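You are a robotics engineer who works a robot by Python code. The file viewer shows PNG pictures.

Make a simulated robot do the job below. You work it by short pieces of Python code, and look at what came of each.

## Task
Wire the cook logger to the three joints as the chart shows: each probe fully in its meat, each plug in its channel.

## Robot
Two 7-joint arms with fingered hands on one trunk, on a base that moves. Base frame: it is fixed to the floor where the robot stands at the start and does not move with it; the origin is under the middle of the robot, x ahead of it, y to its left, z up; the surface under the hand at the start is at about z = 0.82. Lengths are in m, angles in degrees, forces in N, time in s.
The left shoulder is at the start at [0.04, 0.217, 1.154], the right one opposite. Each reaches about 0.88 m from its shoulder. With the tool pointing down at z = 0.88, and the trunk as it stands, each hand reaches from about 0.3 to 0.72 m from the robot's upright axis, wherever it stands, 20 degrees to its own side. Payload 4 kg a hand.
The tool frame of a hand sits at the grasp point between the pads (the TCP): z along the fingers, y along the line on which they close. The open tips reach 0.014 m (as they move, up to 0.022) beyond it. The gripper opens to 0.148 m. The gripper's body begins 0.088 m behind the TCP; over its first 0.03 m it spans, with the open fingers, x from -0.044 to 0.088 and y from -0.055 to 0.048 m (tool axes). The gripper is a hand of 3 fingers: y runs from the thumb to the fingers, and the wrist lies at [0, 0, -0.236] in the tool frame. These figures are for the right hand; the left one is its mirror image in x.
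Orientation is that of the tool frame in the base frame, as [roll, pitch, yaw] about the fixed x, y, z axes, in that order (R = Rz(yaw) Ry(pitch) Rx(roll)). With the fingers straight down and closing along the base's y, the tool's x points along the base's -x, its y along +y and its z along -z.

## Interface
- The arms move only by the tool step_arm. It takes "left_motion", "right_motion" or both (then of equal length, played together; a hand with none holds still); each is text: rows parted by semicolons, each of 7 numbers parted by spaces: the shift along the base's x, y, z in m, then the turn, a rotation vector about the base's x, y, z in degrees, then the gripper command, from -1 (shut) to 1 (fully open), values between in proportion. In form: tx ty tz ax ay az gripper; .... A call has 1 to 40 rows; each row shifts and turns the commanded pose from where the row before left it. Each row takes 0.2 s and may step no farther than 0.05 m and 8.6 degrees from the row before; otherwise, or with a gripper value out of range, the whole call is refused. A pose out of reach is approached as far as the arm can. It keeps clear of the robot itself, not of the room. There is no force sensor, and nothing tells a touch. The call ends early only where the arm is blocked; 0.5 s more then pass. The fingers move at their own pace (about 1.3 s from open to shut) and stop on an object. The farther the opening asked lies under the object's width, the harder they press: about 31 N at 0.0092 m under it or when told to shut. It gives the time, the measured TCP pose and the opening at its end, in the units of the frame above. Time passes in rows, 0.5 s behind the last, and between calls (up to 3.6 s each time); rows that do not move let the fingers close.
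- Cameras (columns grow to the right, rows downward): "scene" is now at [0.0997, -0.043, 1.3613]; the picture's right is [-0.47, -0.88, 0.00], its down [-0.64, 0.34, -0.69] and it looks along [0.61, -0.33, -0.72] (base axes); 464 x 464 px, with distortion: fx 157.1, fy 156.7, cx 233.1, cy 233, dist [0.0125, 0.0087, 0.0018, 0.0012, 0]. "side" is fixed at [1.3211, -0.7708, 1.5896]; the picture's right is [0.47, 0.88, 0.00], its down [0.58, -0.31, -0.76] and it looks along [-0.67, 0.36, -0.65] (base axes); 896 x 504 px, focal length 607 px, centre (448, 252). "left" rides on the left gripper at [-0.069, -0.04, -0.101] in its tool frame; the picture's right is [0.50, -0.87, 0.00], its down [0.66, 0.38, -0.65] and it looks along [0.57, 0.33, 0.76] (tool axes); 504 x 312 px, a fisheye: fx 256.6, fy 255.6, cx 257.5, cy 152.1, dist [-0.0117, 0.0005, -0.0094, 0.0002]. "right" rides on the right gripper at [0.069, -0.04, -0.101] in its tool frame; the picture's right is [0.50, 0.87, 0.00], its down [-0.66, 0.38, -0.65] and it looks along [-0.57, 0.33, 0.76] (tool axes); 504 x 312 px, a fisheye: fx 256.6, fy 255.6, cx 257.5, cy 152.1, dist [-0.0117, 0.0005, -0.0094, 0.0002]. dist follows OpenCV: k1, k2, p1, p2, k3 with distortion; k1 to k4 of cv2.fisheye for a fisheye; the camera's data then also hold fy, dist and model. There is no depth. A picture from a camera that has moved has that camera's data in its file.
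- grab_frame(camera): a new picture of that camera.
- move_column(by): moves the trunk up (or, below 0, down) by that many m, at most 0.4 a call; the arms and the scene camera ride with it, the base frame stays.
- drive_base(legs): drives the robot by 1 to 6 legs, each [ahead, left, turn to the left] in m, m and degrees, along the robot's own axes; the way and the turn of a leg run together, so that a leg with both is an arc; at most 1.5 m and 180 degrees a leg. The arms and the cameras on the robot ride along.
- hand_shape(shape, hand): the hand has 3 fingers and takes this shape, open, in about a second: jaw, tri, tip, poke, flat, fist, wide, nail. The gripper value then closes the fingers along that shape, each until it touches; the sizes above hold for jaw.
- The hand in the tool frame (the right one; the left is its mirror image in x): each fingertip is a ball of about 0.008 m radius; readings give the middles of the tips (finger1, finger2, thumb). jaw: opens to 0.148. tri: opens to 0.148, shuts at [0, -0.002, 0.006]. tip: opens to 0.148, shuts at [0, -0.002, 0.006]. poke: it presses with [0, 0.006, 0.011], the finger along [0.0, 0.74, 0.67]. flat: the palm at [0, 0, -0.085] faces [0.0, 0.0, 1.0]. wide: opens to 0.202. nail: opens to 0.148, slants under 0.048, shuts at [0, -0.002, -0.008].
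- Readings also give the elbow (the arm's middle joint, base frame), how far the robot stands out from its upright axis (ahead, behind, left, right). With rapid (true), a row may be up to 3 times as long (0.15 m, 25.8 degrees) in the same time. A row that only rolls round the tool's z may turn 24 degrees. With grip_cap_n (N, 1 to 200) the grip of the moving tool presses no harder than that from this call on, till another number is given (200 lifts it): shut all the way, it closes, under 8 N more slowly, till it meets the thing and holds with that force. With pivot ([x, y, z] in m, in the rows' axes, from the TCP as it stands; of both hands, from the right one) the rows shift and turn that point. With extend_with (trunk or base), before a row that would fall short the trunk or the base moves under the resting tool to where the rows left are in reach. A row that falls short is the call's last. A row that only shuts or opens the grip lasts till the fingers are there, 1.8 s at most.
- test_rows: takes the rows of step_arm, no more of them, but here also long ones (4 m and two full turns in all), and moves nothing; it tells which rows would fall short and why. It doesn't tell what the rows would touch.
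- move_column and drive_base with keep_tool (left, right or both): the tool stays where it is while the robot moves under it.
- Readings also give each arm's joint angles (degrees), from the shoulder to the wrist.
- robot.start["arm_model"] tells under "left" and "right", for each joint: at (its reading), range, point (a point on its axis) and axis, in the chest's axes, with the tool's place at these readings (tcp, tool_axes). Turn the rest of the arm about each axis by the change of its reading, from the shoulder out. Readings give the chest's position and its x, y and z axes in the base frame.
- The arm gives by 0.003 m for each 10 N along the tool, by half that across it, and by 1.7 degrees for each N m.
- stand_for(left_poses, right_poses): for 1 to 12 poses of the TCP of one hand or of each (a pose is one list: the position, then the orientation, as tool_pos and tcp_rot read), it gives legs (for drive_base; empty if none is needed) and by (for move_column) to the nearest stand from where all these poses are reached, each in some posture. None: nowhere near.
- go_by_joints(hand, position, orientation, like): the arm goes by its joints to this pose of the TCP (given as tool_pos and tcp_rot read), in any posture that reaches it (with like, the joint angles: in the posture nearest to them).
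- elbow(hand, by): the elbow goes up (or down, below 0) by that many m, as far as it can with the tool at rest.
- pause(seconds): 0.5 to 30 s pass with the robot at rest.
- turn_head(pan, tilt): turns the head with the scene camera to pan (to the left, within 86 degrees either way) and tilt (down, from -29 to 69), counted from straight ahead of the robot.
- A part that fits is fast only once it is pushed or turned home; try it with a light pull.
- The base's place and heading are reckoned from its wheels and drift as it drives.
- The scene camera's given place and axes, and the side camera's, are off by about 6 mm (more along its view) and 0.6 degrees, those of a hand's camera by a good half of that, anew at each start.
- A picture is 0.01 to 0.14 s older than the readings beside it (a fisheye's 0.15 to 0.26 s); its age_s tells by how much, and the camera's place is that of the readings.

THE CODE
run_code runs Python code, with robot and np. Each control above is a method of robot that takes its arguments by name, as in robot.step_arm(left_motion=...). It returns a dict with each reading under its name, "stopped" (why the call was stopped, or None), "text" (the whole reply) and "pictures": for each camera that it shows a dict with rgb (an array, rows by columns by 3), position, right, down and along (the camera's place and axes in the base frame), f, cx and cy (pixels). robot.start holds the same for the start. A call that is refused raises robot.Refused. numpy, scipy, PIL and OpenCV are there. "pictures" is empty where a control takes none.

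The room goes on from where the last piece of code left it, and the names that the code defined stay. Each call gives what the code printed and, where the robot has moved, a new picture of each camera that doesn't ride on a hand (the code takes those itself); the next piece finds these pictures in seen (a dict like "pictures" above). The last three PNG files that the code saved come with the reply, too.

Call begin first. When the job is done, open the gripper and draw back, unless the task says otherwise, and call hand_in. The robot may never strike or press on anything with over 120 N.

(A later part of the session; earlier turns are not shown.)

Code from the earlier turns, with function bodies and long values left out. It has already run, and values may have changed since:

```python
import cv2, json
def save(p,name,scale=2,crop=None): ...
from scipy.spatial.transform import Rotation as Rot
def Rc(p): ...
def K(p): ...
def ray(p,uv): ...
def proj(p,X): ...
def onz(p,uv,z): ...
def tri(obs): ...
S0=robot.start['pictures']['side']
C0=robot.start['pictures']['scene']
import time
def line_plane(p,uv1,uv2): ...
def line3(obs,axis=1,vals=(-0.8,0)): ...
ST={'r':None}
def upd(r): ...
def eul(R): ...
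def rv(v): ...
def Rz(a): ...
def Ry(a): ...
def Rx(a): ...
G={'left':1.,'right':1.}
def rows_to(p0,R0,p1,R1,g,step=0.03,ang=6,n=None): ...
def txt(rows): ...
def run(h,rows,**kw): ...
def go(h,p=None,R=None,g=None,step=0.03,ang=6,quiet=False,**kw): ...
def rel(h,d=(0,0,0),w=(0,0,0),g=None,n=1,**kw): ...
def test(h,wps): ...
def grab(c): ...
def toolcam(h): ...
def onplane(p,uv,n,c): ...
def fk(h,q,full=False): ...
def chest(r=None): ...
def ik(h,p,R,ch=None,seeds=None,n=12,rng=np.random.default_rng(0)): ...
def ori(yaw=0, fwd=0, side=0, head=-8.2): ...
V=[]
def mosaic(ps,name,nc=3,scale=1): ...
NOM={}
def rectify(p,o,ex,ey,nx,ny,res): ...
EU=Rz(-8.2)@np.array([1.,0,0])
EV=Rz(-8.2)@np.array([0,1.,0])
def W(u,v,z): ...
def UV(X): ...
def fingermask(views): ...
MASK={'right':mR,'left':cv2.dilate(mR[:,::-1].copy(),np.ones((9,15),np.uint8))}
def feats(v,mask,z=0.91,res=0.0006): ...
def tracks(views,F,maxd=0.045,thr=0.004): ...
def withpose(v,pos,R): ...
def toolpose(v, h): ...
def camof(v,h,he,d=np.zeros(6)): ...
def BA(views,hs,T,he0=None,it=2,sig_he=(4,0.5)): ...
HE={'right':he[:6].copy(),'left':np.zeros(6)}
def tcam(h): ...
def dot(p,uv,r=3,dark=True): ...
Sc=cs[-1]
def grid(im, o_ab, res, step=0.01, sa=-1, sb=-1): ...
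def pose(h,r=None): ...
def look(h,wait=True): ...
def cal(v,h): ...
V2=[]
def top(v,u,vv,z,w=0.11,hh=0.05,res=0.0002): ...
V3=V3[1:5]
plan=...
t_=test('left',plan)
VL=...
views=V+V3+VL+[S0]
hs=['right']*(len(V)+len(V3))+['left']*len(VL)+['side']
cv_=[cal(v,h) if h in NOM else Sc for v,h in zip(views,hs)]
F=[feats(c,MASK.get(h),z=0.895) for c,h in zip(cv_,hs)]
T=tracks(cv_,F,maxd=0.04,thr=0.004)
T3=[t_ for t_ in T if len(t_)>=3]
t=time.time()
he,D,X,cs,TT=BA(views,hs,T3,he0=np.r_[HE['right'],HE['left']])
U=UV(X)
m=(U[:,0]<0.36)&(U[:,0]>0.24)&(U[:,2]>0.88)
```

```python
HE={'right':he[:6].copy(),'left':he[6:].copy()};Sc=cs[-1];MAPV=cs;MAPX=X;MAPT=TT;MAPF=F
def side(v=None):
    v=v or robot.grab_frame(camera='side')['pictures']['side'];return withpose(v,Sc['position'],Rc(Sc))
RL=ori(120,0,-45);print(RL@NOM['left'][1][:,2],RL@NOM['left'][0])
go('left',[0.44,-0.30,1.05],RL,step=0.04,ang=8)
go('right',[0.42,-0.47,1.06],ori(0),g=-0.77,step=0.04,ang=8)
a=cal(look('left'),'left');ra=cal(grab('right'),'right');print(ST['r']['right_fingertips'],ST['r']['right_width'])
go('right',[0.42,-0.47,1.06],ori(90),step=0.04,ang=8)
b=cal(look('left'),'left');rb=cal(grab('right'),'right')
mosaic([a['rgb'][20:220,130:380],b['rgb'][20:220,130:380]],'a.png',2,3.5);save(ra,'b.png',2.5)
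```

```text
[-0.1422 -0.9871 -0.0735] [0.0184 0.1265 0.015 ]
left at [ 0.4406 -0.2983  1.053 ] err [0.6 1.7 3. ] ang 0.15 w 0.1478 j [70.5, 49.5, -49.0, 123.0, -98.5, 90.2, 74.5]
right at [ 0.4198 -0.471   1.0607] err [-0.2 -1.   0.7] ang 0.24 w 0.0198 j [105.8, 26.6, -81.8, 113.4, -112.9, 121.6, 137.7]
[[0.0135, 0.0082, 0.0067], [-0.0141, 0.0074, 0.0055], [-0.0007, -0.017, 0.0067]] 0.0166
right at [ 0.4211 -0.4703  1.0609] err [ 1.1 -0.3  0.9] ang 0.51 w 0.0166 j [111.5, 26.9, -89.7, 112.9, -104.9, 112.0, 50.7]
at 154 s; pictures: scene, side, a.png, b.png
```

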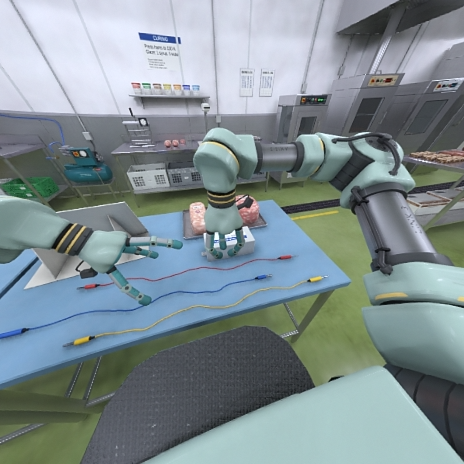

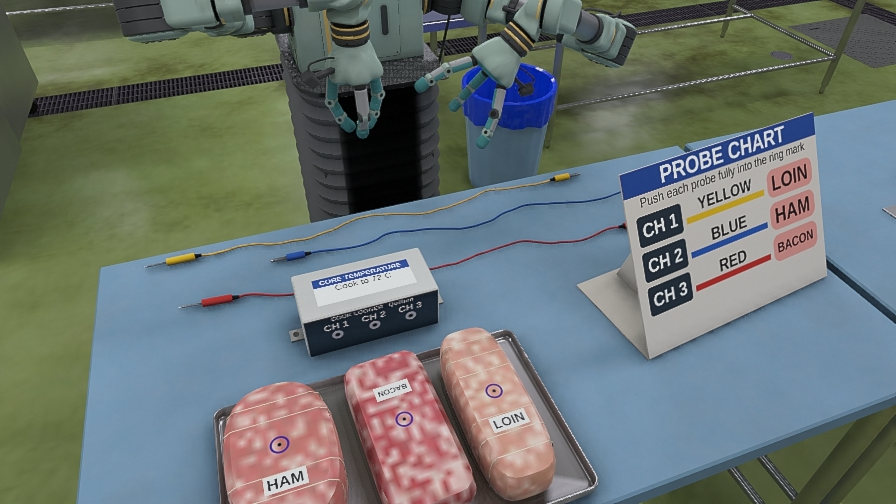

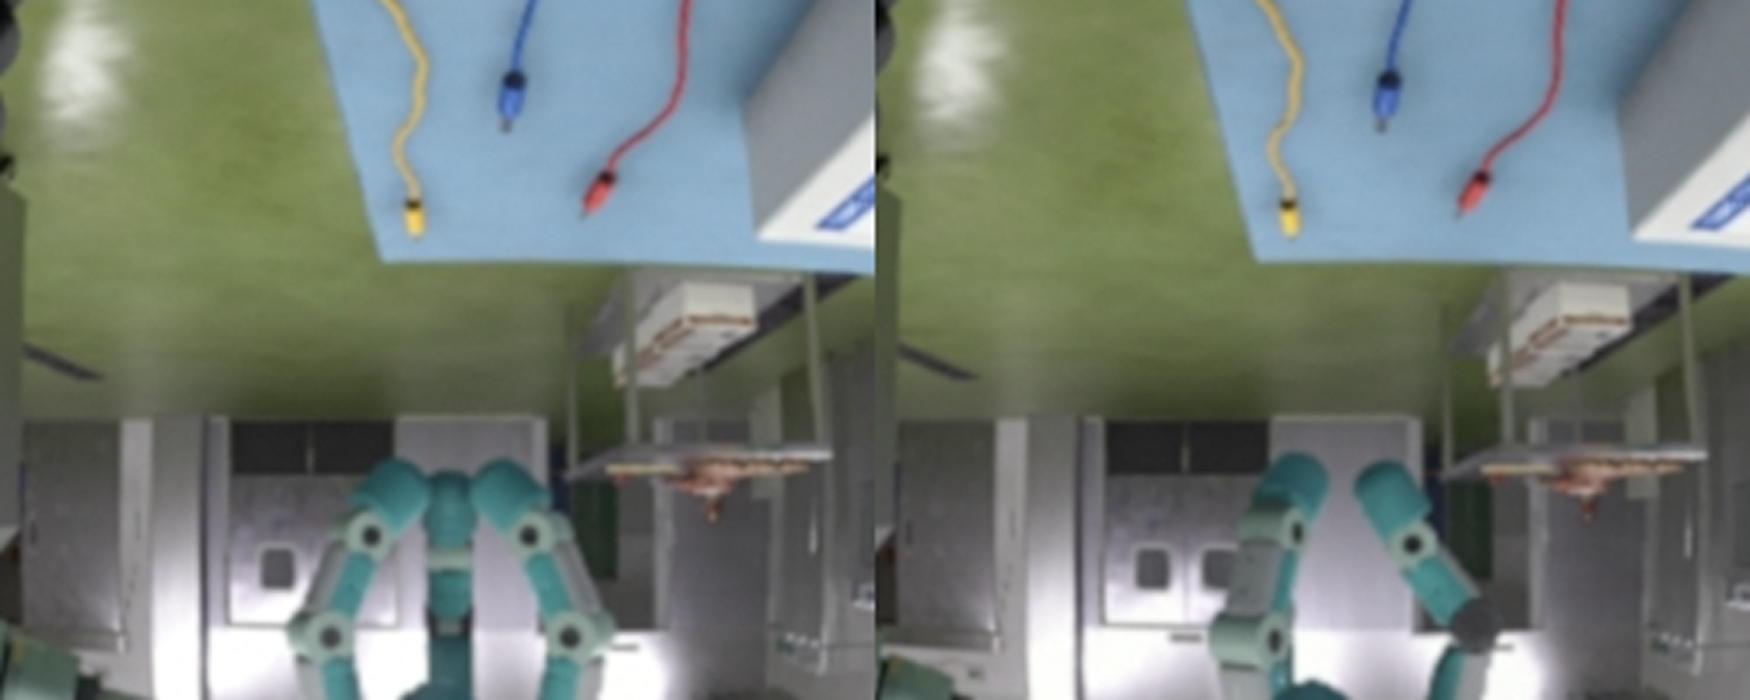

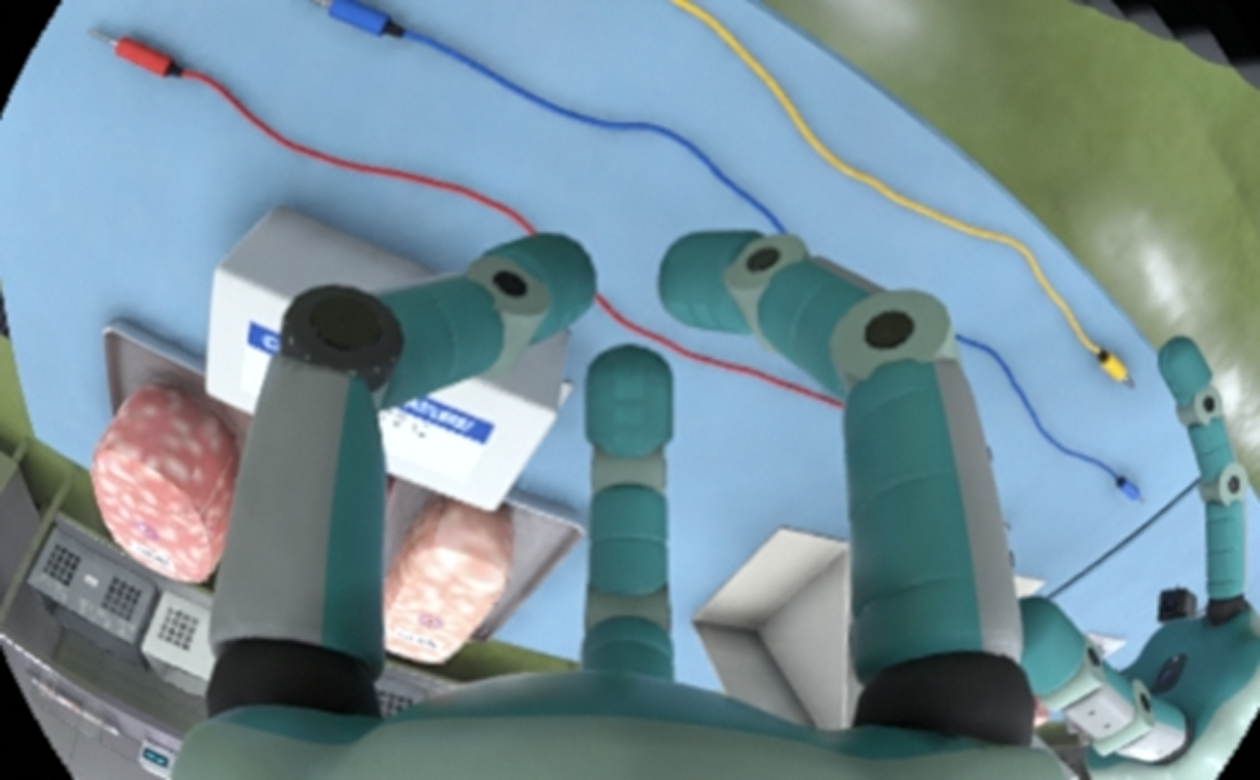

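```python
res=0.001;u1,v1=0.52,0.64;nu,nv_=110,460
use=[i for i in range(len(cs)-1) if UV(cs[i]['position'])[0]>0.30]
print(use,[np.round(UV(cs[i]['position']),2).tolist() for i in use])
zs=np.arange(0.835,0.935,0.001);score=np.zeros((len(zs),nu,nv_))
for k,z in enumerate(zs):
    P=[];Mk=[]
    for i in use:
        im,uv=rectify(cs[i],W(u1,v1,z),-EV,-EU,nv_,nu,res)
        m=cv2.remap(MASK[hs[i]],uv[...,0],uv[...,1],cv2.INTER_NEAREST,borderValue=255)==0
        g=cv2.GaussianBlur(im[...,1].astype(np.float32),(0,0),0.8);mu=cv2.GaussianBlur(g,(0,0),3.);sdv=np.sqrt(cv2.GaussianBlur((g-mu)**2,(0,0),3.)+4)
        P.append((g-mu)/sdv);Mk.append(m.astype(np.float32))
    P=np.array(P);Mk=np.array(Mk);s=(P*Mk).sum(0);n=Mk.sum(0)
    c=(s**2-((P*Mk)**2).sum(0))/np.maximum(n*(n-1),1)
    score[k]=cv2.GaussianBlur(c.astype(np.float32),(0,0),2.5)
best=zs[score.argmax(0)];conf=score.max(0)
col=cv2.applyColorMap(((best-0.835)/0.1*255).astype(np.uint8),cv2.COLORMAP_JET)[...,::-1].copy();col[conf<0.3]=0
save(grid(cv2.resize(col,None,fx=3.5,fy=3.5,interpolation=cv2.INTER_NEAREST),(v1,u1),res/3.5),'a.png',1)
for vv in [0.30,0.32,0.385,0.396,0.412,0.434,0.456,0.472,0.52,0.532,0.55]:
    j=int(round((v1-vv)/res));print(vv,[ (int(round(best[int(round((u1-uu)/res)),j]*1000)) if conf[int(round((u1-uu)/res)),j]>0.3 else 0) for uu in np.arange(0.43,0.481,0.004)])
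ims=[grid(rectify(cs[i],W(u1,v1,0.87),-EV,-EU,1380,330,res/3)[0],(v1,u1),res/3) for i in(4,8,13)]
mosaic(ims,'b.png',1)
```

```text
[2, 3, 4, 5, 7, 8, 12, 13] [[0.38, 0.26, 1.18], [0.42, 0.41, 1.19], [0.43, 0.46, 1.19], [0.37, 0.61, 1.17], [0.32, 0.34, 1.13], [0.37, 0.43, 1.12], [0.33, 0.57, 1.15], [0.35, 0.58, 1.15]]
0.3 [836, 0, 0, 0, 926, 925, 925, 875, 870, 897, 902, 914, 915]
0.32 [837, 0, 926, 925, 0, 0, 0, 0, 925, 0, 0, 891, 866]
0.385 [855, 857, 873, 871, 882, 879, 882, 881, 879, 880, 883, 881, 881]
0.396 [835, 876, 875, 873, 879, 879, 879, 839, 883, 882, 880, 882, 883]
0.412 [857, 857, 875, 875, 879, 879, 881, 882, 881, 881, 882, 880, 882]
0.434 [835, 871, 874, 876, 878, 880, 883, 879, 882, 891, 885, 878, 886]
0.456 [835, 861, 875, 878, 879, 881, 882, 882, 882, 883, 882, 879, 885]
0.472 [835, 863, 865, 866, 874, 875, 875, 876, 0, 883, 880, 872, 881]
0.52 [835, 0, 846, 842, 845, 892, 892, 892, 890, 887, 899, 898, 897]
0.532 [850, 848, 853, 893, 890, 886, 0, 898, 895, 897, 909, 905, 897]
0.55 [849, 845, 885, 890, 887, 874, 867, 0, 900, 899, 898, 901, 898]
at 154 s; pictures: a.png, b.png
```

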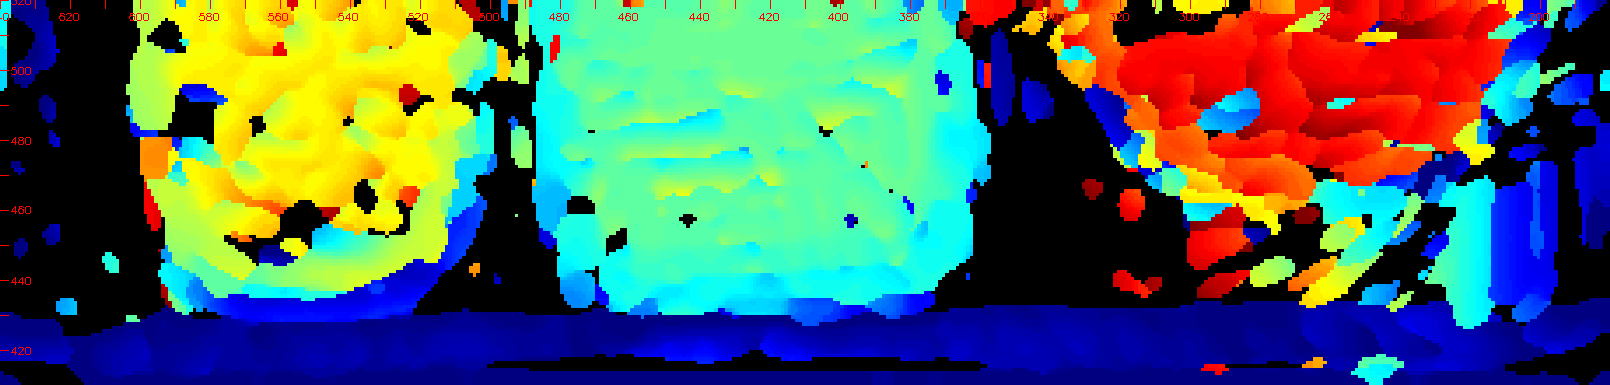

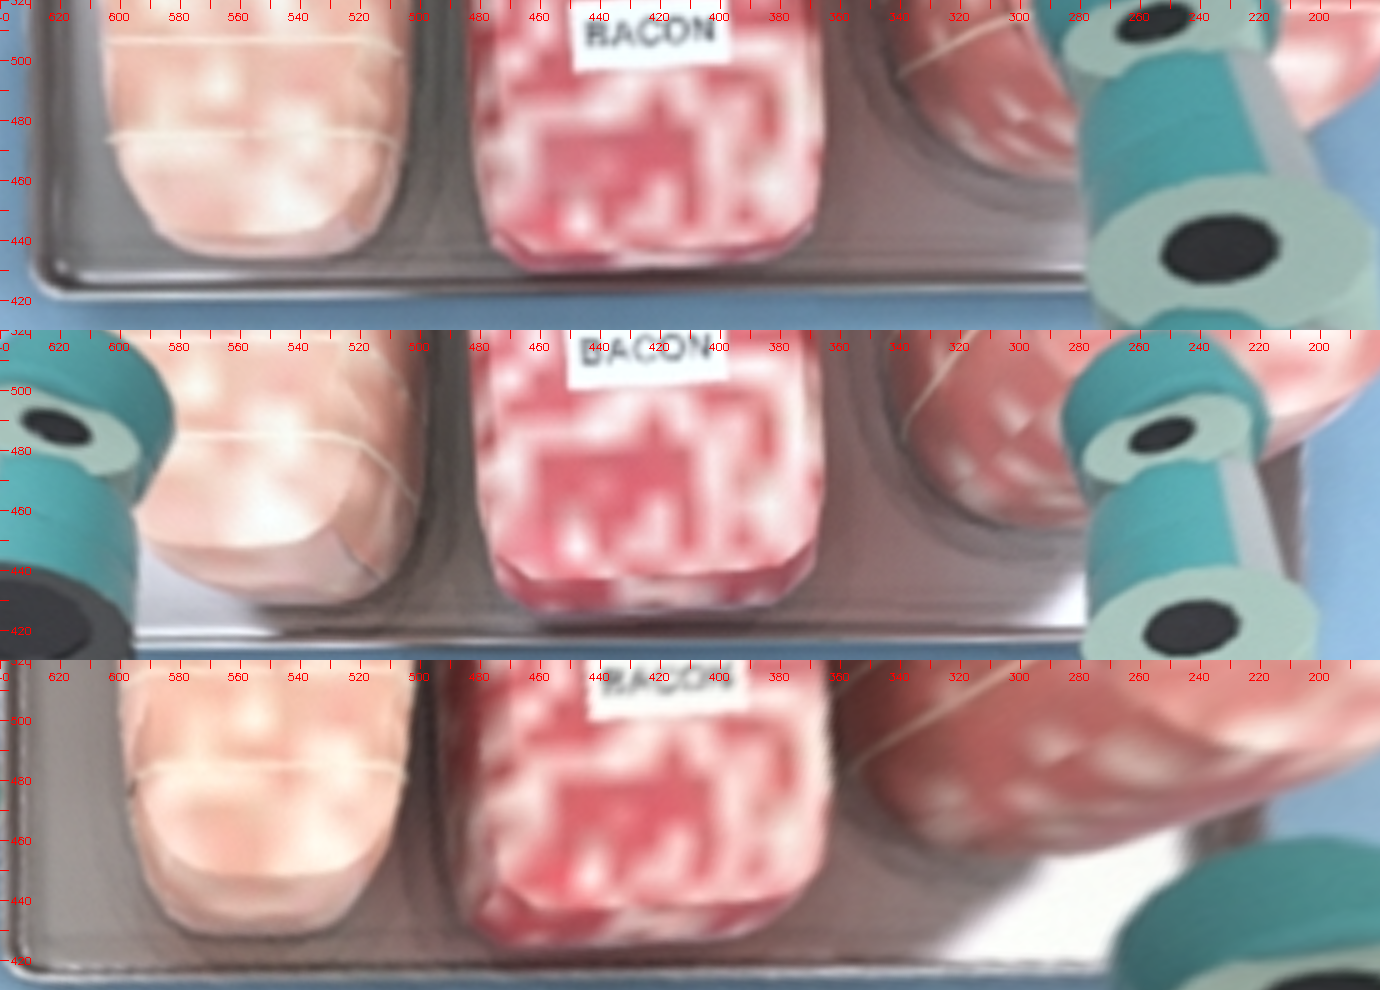

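```python
def colmask(rgb,c):
    r,g,b=[rgb[...,i].astype(float) for i in range(3)];s=r+g+b+1e-6
    if c=='blue': return (b-0.5*(r+g))/s*3-0.0
    if c=='red': return (r-0.5*(g+b))/s*3
    if c=='yellow': return (0.5*(r+g)-b)/s*3
c2=[cal(v,'right') for v in V2]
def cylpts(p0,a,s0,s1,r,n=24):
    e1=np.cross(a,[0.01,0.02,1]);e1/=np.linalg.norm(e1);e2=np.cross(a,e1)
    t=np.linspace(0,2*np.pi,n,endpoint=False)[:,None];c=np.cos(t)*e1+np.sin(t)*e2
    r0,r1=(r,r) if np.isscalar(r) else r
    return np.r_[p0+a*s0+r0*c,p0+a*s1+r1*c]
DIM={'plug':dict(Lb=0.035,r=0.0065,Lp=0.030,rp=0.003),'probe':dict(Lb=0.050,r=0.007,Lp=0.040,rp=0.002)}
def overlay(c,p0,a,kind,sc=5,half=(70,50),ctr=None,extra=None):
    # p0: middle of the body's front face, a: pin direction
    d=DIM[kind];u=proj(c,p0) if ctr is None else np.array(ctr,float);x0,y0=int(u[0])-half[0],int(u[1])-half[1]
    M=np.array([[sc,0,-x0*sc],[0,sc,-y0*sc]],float)
    im=cv2.warpAffine(c['rgb'],M,(2*half[0]*sc,2*half[1]*sc),flags=cv2.INTER_CUBIC)
    def P(Xs): return ((np.atleast_2d(proj(c,Xs))-[x0,y0])*sc*16).astype(np.int32)
    pin=np.r_[cylpts(p0,a,0,d['Lp']-d['rp'],d['rp']),cylpts(p0,a,d['Lp']-0.3*d['rp'],d['Lp'],(0.7*d['rp'],0.0001))]
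    for pts in(cylpts(p0,a,0,-d['Lb'],d['r']),pin,cylpts(p0,a,-d['Lb'],-d['Lb']-0.011,(0.004,0.0025))):
        cv2.polylines(im,[cv2.convexHull(P(pts))],True,(0,255,0),1,cv2.LINE_AA,4)
    for e in (extra or []):
        q=P(e)
        if len(q)==1: cv2.circle(im,tuple(int(z) for z in q[0]),2*16,(255,0,255),-1,cv2.LINE_AA,4)
        else: cv2.polylines(im,[q],True,(255,0,255),1,cv2.LINE_AA,4)
    return im
def axis_plane(c,uv1,uv2): return line_plane(c,uv1,uv2)
for z in(0.826,0.829,0.832):
    out=[]
    for i in(1,2,3,4):
        im=rectify(c2[i],W(0.135,0.352,z),-EV,-EU,100,250,0.0002)[0];m=colmask(im,'blue');m=(m>0.5*(np.percentile(m,90)+np.percentile(m,10))).mean(1)
        out.append(round(135-0.2*(m*np.arange(250)).sum()/m.sum(),2))
    print(z,out)
Sm=side(S0)
ims=[grid(rectify(c,W(0.50,0.68,0.84),-EV,-EU,500,500,0.0003)[0],(0.68,0.5),0.0003) for c in(cs[4],cs[6],cs[12],cs[13],cs[0],Sm)]
mosaic(ims,'a.png',3)
```

```text
0.826 [np.float64(111.41), np.float64(111.22), np.float64(111.62), np.float64(110.79)]
0.829 [np.float64(112.67), np.float64(111.62), np.float64(111.14), np.float64(110.43)]
0.832 [np.float64(113.94), np.float64(112.08), np.float64(110.66), np.float64(110.08)]
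at 154 s; pictures: a.png
```

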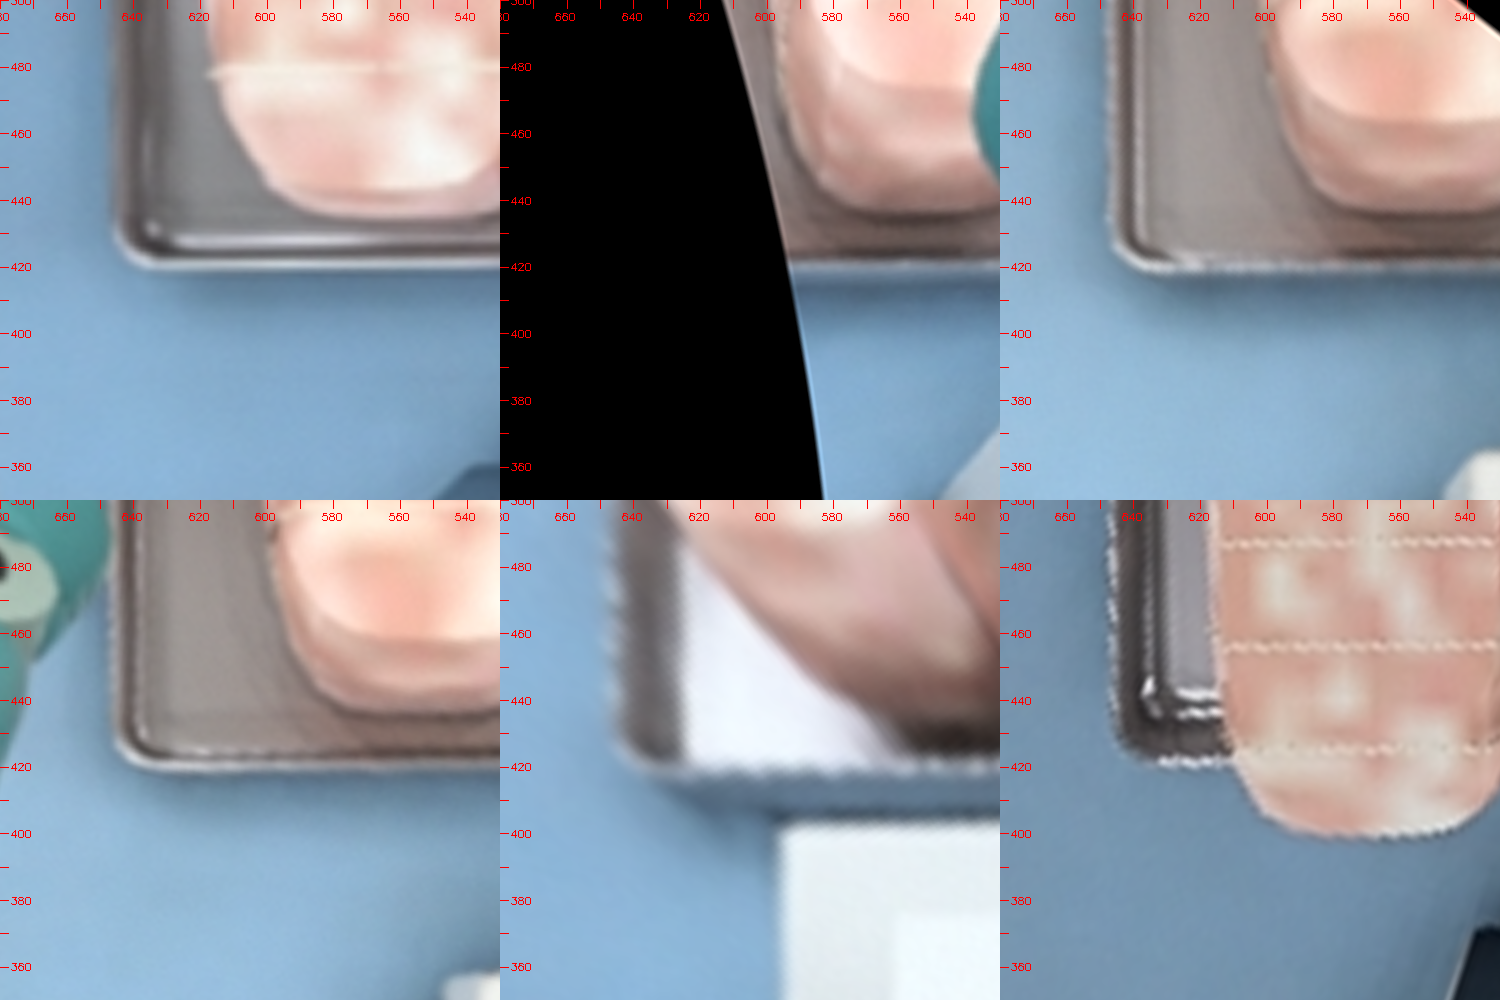

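```python
def fpose(h):
    v=grab(h);return toolpose(v,h)
def gop(h,p,R,g=None,step=0.03,ang=6,tol=0.0008,**kw):
    p=np.array(p,float);g=G[h] if g is None else g
    p0,R0=fpose(h);r=run(h,rows_to(p0,R0,p,R,g,step,ang),**kw)
    if r['stopped']: return r
    p1,R1=fpose(h)
    if tol<np.linalg.norm(p1-p)<0.008:
        r=run(h,rows_to(p1,R1,p,R,g));p1,R1=fpose(h)
    print(h,'uvz',UV(p1)*1000,'err',UV(p1)*1000-UV(p)*1000,'ang %.2f'%np.degrees(Rot.from_matrix(R1@R.T).magnitude()),'w',r[h+'_width'],'j',r[h+'_joint angles'])
    return r
go('right',[0.45,-0.74,1.08],ori(60),g=1,step=0.04,ang=8)
Rp=ori(90,35)
print(test('left',[(W(0.33,0.66,1.0),Rp),(W(0.385,0.62,0.93),Rp),(W(0.385,0.62,0.84),Rp),(W(0.42,0.62,0.84),Rp)]))
go('left',W(0.33,0.66,1.0),Rp,g=-1,step=0.04,ang=8,grip_cap_n=200)
gop('left',W(0.385,0.62,0.90),Rp)
a=cal(look('left'),'left');save(a,'a.png',2);print(ST['r']['left_fingertips'])
```

```text
right at [ 0.4491 -0.7417  1.0782] err [-0.9 -1.7 -1.8] ang 0.42 w 0.1477 j [120.9, 55.5, -104.9, 97.7, -113.9, 122.2, 29.2]
every row is in reach
left fingertips at the last pose, as now bent (base frame): [[0.758, -0.323, 0.81], [0.738, -0.464, 0.809], [0.847, -0.408, 0.88]]
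left at [ 0.6939 -0.344   0.9994] err [-0.8613 -0.1848 -0.6   ] ang 0.33 w 0.0883 j [95.5, 22.7, -90.6, 90.6, -146.2, 94.1, 42.1]
left uvz [386.0248 618.0447 900.6992] err [ 1.0248 -1.9553  0.6992] ang 0.61 w 0.0 j [84.8, 12.2, -92.4, 69.9, -147.9, 79.2, 42.7]
[[-0.0052, 0.0025, 0.0056], [0.0055, 0.0031, 0.0061], [0.0008, -0.0061, 0.0053]]
at 163 s; pictures: scene, side, a.png
```

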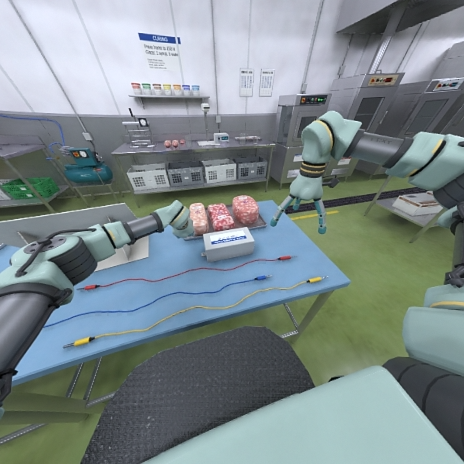

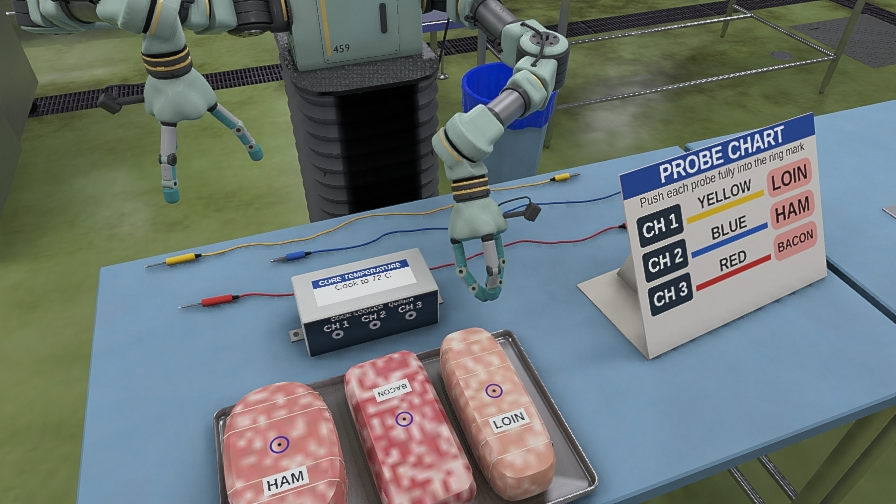

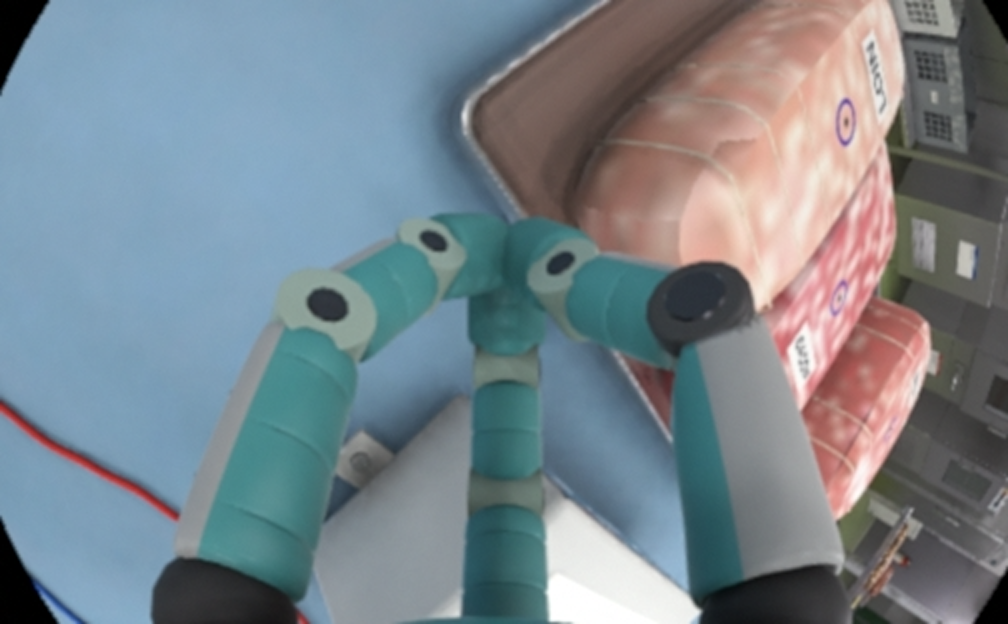

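```python
gop('left',W(0.394,0.622,0.8385),Rp,step=0.015)
sA=side();p0,_=fpose('left')
def shift(a,b,box):
    x0,y0,x1,y1=box;f=lambda p:cv2.cvtColor(p['rgb'],cv2.COLOR_RGB2GRAY)[y0:y1,x0:x1].astype(np.float32)
    M=np.eye(2,3,dtype=np.float32)
    try: cv2.findTransformECC(f(a),f(b),M,cv2.MOTION_TRANSLATION,(3,50,1e-5))
    except Exception as e: return None
    return M[:,2]
for i in range(1,8):
    r=rel('left',0.002*EU);p,R_=fpose('left');sB=side()
    lag=2*i-(UV(p)-UV(p0))[0]*1000
    print(i,UV(p)*1000,'lag %.1f'%lag,r['left_tcp_rot'],r['left_fingertips'][2],'tray',shift(sA,sB,(545,430,610,500)),'loin',shift(sA,sB,(470,370,530,440)))
    if lag>3.0: break
a=cal(look('left'),'left');save(a,'a.png',2)
```

```text
left uvz [394.5558 622.4781 837.8126] err [ 0.5558  0.4781 -0.6874] ang 0.35 w 0.0 j [78.6, 9.9, -92.4, 62.5, -149.6, 72.8, 43.3]
1 [396.1758 622.4626 838.2622] lag 0.4 [-145.1, -0.2, -97.9] [0.0008, -0.0061, 0.0053] tray [0.0273 0.0012] loin [ 0.0062 -0.0043]
2 [398.0197 622.4129 836.819 ] lag 0.5 [-145.1, -0.2, -97.9] [0.0008, -0.0061, 0.0053] tray [-0.0116 -0.0449] loin [ 0.0017 -0.0063]
3 [400.606  621.9583 838.2735] lag -0.1 [-145.1, -0.2, -97.9] [0.0008, -0.0061, 0.0053] tray [ 0.0283 -0.0253] loin [ 0.0289 -0.0068]
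4 [402.6292 623.1181 837.4837] lag -0.1 [-145.1, -0.2, -97.9] [0.0008, -0.0061, 0.0053] tray [ 0.0009 -0.0055] loin [ 0.0035 -0.0095]
5 [404.9249 621.6474 837.1695] lag -0.4 [-145.1, -0.2, -97.9] [0.0008, -0.0061, 0.0053] tray [0.0211 0.0061] loin [ 0.0211 -0.0034]
6 [404.9196 621.301  838.3403] lag 1.6 [-145.2, -0.2, -97.9] [-0.0001, -0.0051, 0.0048] tray [-0.0022  0.0037] loin [0.029  0.0377]
7 [405.6981 621.6095 837.5761] lag 2.9 [-145.2, -0.2, -97.8] [-0.0001, -0.0051, 0.0048] tray [0.0212 0.0619] loin [0.0234 0.0777]
at 170 s; pictures: scene, side, a.png
```

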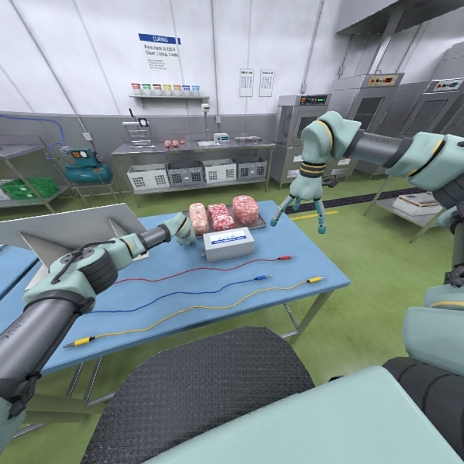

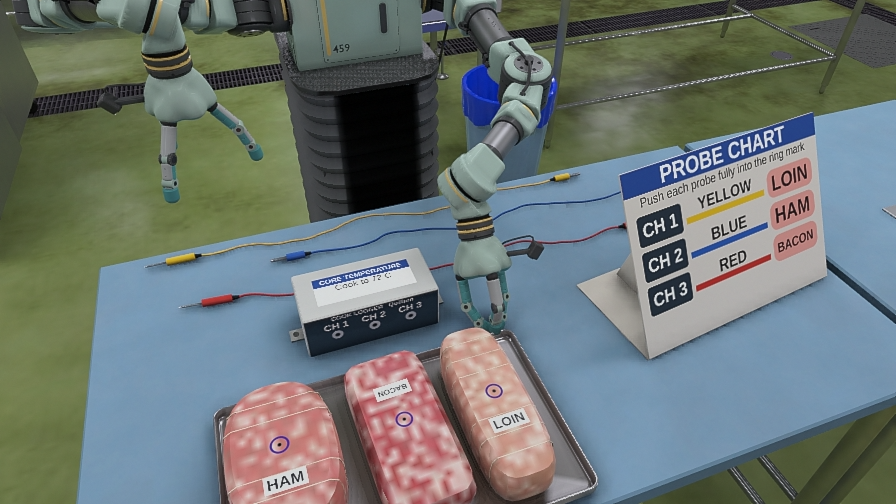

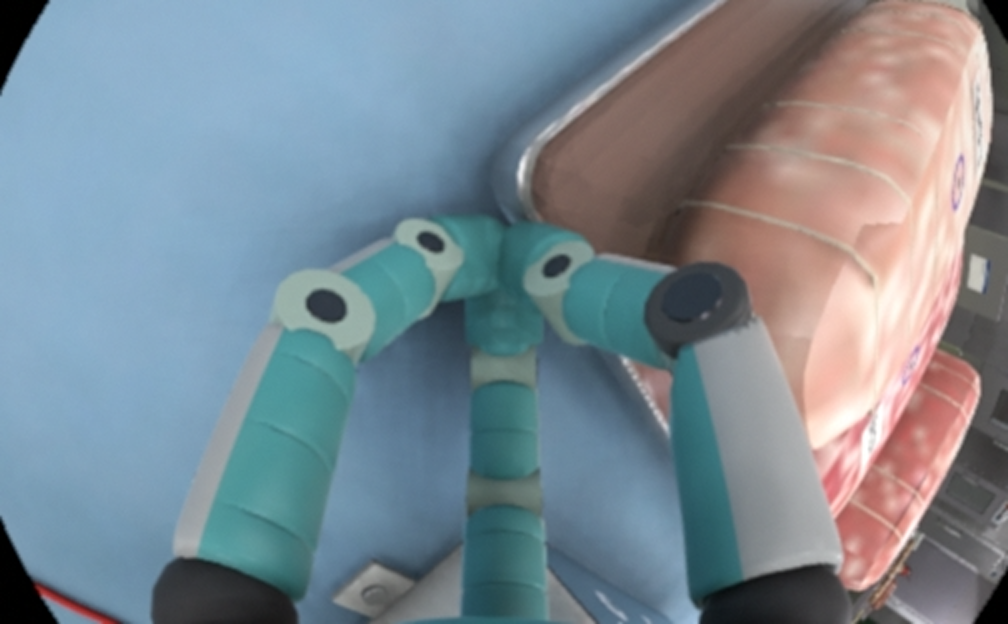

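```python
for i in range(8,11):
    r=rel('left',0.002*EU);p,R_=fpose('left');sB=side()
    lag=2*i-(UV(p)-UV(p0))[0]*1000
    print(i,UV(p)*1000,'lag %.1f'%lag,r['left_tcp_rot'],r['left_fingertips'][2],'tray',shift(sA,sB,(545,430,610,500)),'loin',shift(sA,sB,(470,370,530,440)),'bacon',shift(sA,sB,(370,380,440,470)),'ham',shift(sA,sB,(240,400,320,495)))
    if lag>5.0: break
r=rel('left',-0.012*EU);sB=side()
print('after','tray',shift(sA,sB,(545,430,610,500)),'loin',shift(sA,sB,(470,370,530,440)))
```

```text
8 [406.344  620.9874 837.2051] lag 4.2 [-145.2, -0.2, -97.8] [0.0004, -0.005, 0.0035] tray [0.0375 0.15  ] loin [0.0413 0.1486] bacon [0.0136 0.1093] ham [-0.0079  0.0766]
9 [407.6194 622.048  837.9124] lag 4.9 [-145.5, -0.4, -97.9] [0.0002, -0.003, 0.0029] tray [0.0334 0.1735] loin [0.0305 0.1639] bacon [0.0118 0.112 ] ham [-0.0144  0.107 ]
10 [409.338  620.8161 838.1636] lag 5.2 [-145.5, -0.4, -97.9] [0.0002, -0.002, 0.0033] tray [0.0656 0.3385] loin [0.0935 0.2857] bacon [0.046  0.2051] ham [-0.0388  0.1687]
after tray [0.0734 0.1304] loin [0.0486 0.1144]
at 173 s; pictures: scene, side
```

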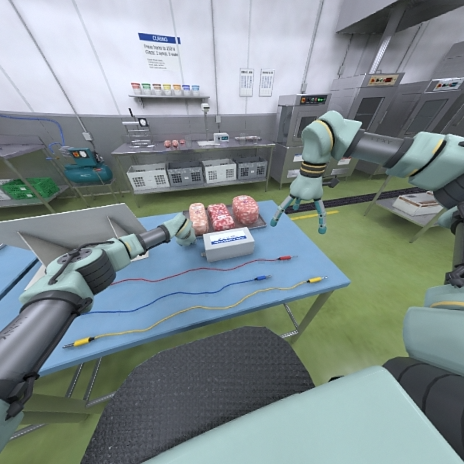

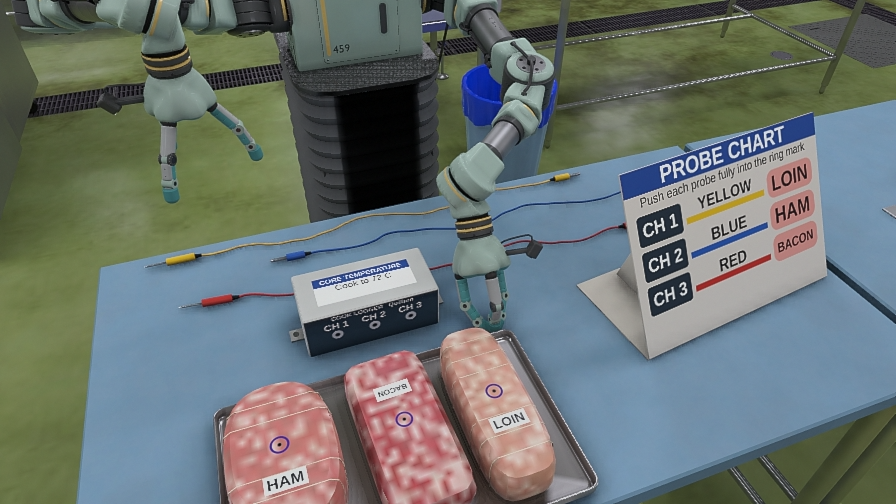

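```python
boxes=dict(logger=(295,255,440,350),chart=(640,140,800,310),tray=(545,430,610,500),loin=(470,370,530,440),bacon=(370,380,440,470),ham=(240,400,320,495),floor=(50,60,250,120),tcorner=(85,255,130,300))
sC=side()
for k,b in boxes.items(): print(k,shift(sA,sB,b),shift(sA,sC,b),shift(S0,sC,b))
```

```text
logger [-0.0078 -0.043 ] [-0.0033 -0.0432] [-0.0413  0.0319]
chart [ 0.002  -0.0038] [ 0.0017 -0.0042] [-0.0019  0.0008]
tray [0.0734 0.1304] [0.0712 0.1256] [0.1485 0.1023]
loin [0.0486 0.1144] [0.0619 0.1155] [0.0634 0.1037]
bacon [0.0235 0.087 ] [0.0184 0.0872] [-0.0374  0.0897]
ham [-0.0101  0.0499] [-0.0065  0.0437] [-0.0183  0.0511]
floor [-0.0532 -0.123 ] [-0.0461 -0.1123] [ 0.0109 -0.6144]
tcorner [0.0347 0.018 ] [ 0.0439 -0.0127] [-0.3863  0.019 ]
at 173 s; pictures: none, as the robot has not moved
```

```python
Sm=side()
for n,uv,z in [('far edge',(1200,1005),0.82),('far edge',(1790,795),0.82),('right edge',(160,1000),0.82),('corner',(203,536),0.82),('near edge',(1360,293),0.82),('tray farleft',(1193,968),0.84),('tray far',(1100,1005),0.84),('tray nearright',(430,828),0.84),('tray right',(447,1000),0.84),('chart base',(1155,572),0.82),('chart front',(1298,718),0.82)]:
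    print(n,UV(onz(Sm,np.array(uv)/2,z)))
print('chart top',UV(tri([(Sm,(1240/2,349/2)),(C0,(189.5,166.5))])[0]))
ims=[grid(rectify(c,W(0.80,0.70,0.83),-EV,-EU,750,600,0.0008)[0],(0.70,0.80),0.0008,step=0.02) for c in(Sm,cs[1])]
mosaic(ims,'a.png',2)
```

```text
far edge [0.7228 0.6428 0.82  ]
far edge [0.7265 1.147  0.82  ]
right edge [0.4942 0.0018 0.82  ]
corner [ 0.0197 -0.0036  0.82  ]
near edge [0.0128 1.2711 0.82  ]
tray farleft [0.7069 0.643  0.84  ]
tray far [0.7093 0.5746 0.84  ]
tray nearright [0.4324 0.1803 0.84  ]
tray right [0.5683 0.1828 0.84  ]
chart base [0.3547 0.8096 0.82  ]
chart front [0.5404 0.8374 0.82  ]
chart top [0.3855 0.8198 1.0772]
at 173 s; pictures: a.png
```

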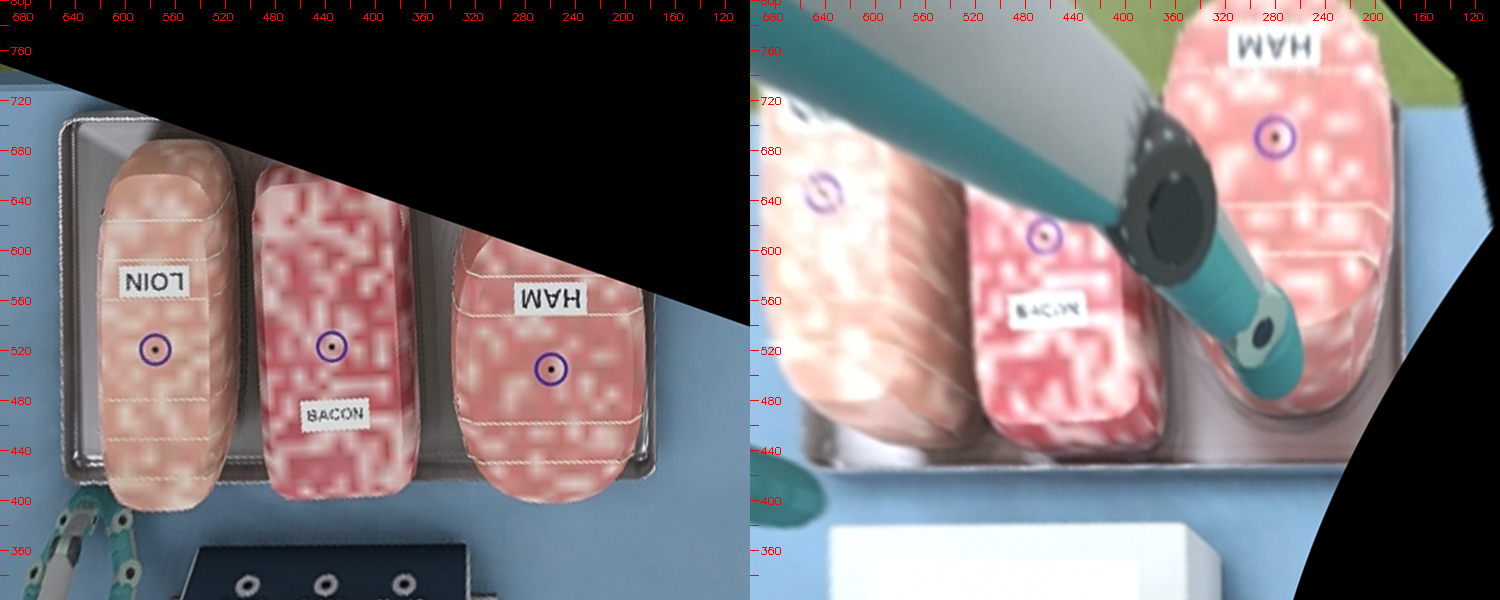

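```python
Rp=ori(90,52)
print(test('left',[(W(0.385,0.622,0.87),ori(90,35)),(W(0.385,0.622,0.87),Rp),(W(0.395,0.622,0.836),Rp),(W(0.45,0.622,0.836),Rp)]))
print(test('right',[(W(0.33,0.215,1.0),Rp),(W(0.385,0.215,0.87),Rp),(W(0.395,0.215,0.836),Rp),(W(0.45,0.215,0.836),Rp)]))
```

```text
every row is in reach
left fingertips at the last pose, as now bent (base frame): [[0.812, -0.393, 0.829], [0.81, -0.403, 0.829], [0.814, -0.398, 0.837]]
every row is in reach
right fingertips at the last pose, as now bent (base frame): [[0.719, -0.868, 0.8], [0.739, -0.727, 0.8], [0.805, -0.809, 0.898]]
at 173 s; pictures: scene, side
```

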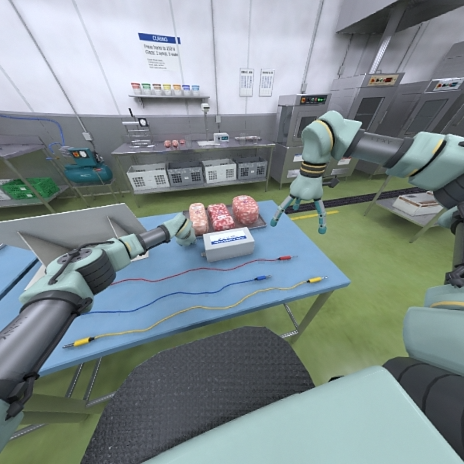

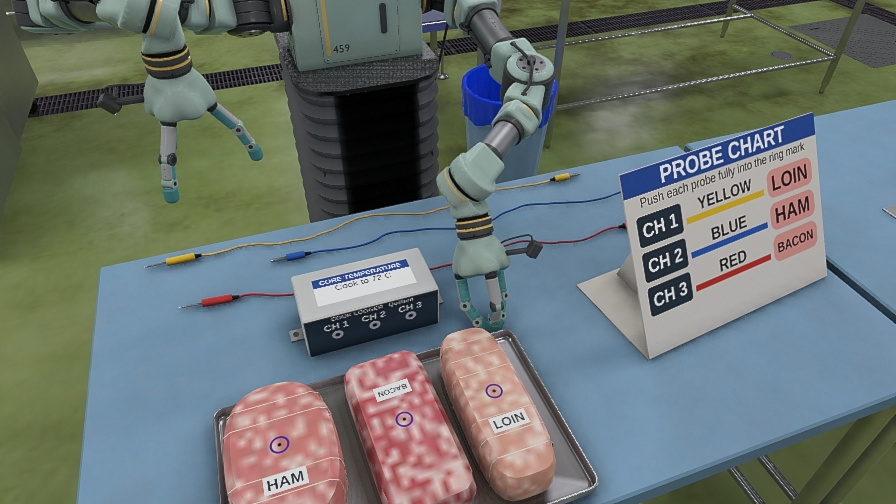

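```python
go('left',W(0.385,0.622,0.87),quiet=True);go('left',W(0.385,0.622,0.87),Rp,quiet=True)
go('right',W(0.33,0.215,1.0),Rp,g=-1,step=0.04,ang=8,quiet=True);rel('right',g=-1)
gop('right',W(0.385,0.215,0.87),Rp)
gop('left',W(0.398,0.622,0.836),Rp,step=0.015)
gop('right',W(0.398,0.215,0.836),Rp,step=0.015)
mosaic([look('left'),look('right',False)],'a.png',2,1.5)
```

```text
right uvz [384.2071 215.4952 870.5854] err [-0.7929  0.4952  0.5854] ang 0.24 w 0.0 j [75.3, 51.5, -93.3, 84.2, -156.9, 43.6, 52.4]
left uvz [399.4112 622.5505 835.9684] err [ 1.4112  0.5505 -0.0316] ang 0.35 w 0.0 j [86.6, 9.0, -120.7, 72.9, -163.5, 59.8, 85.7]
right uvz [398.8214 213.5418 835.6523] err [ 0.8214 -1.4582 -0.3477] ang 0.34 w 0.0 j [71.2, 47.7, -91.9, 76.5, -157.0, 39.0, 52.9]
at 186 s; pictures: scene, side, a.png
```

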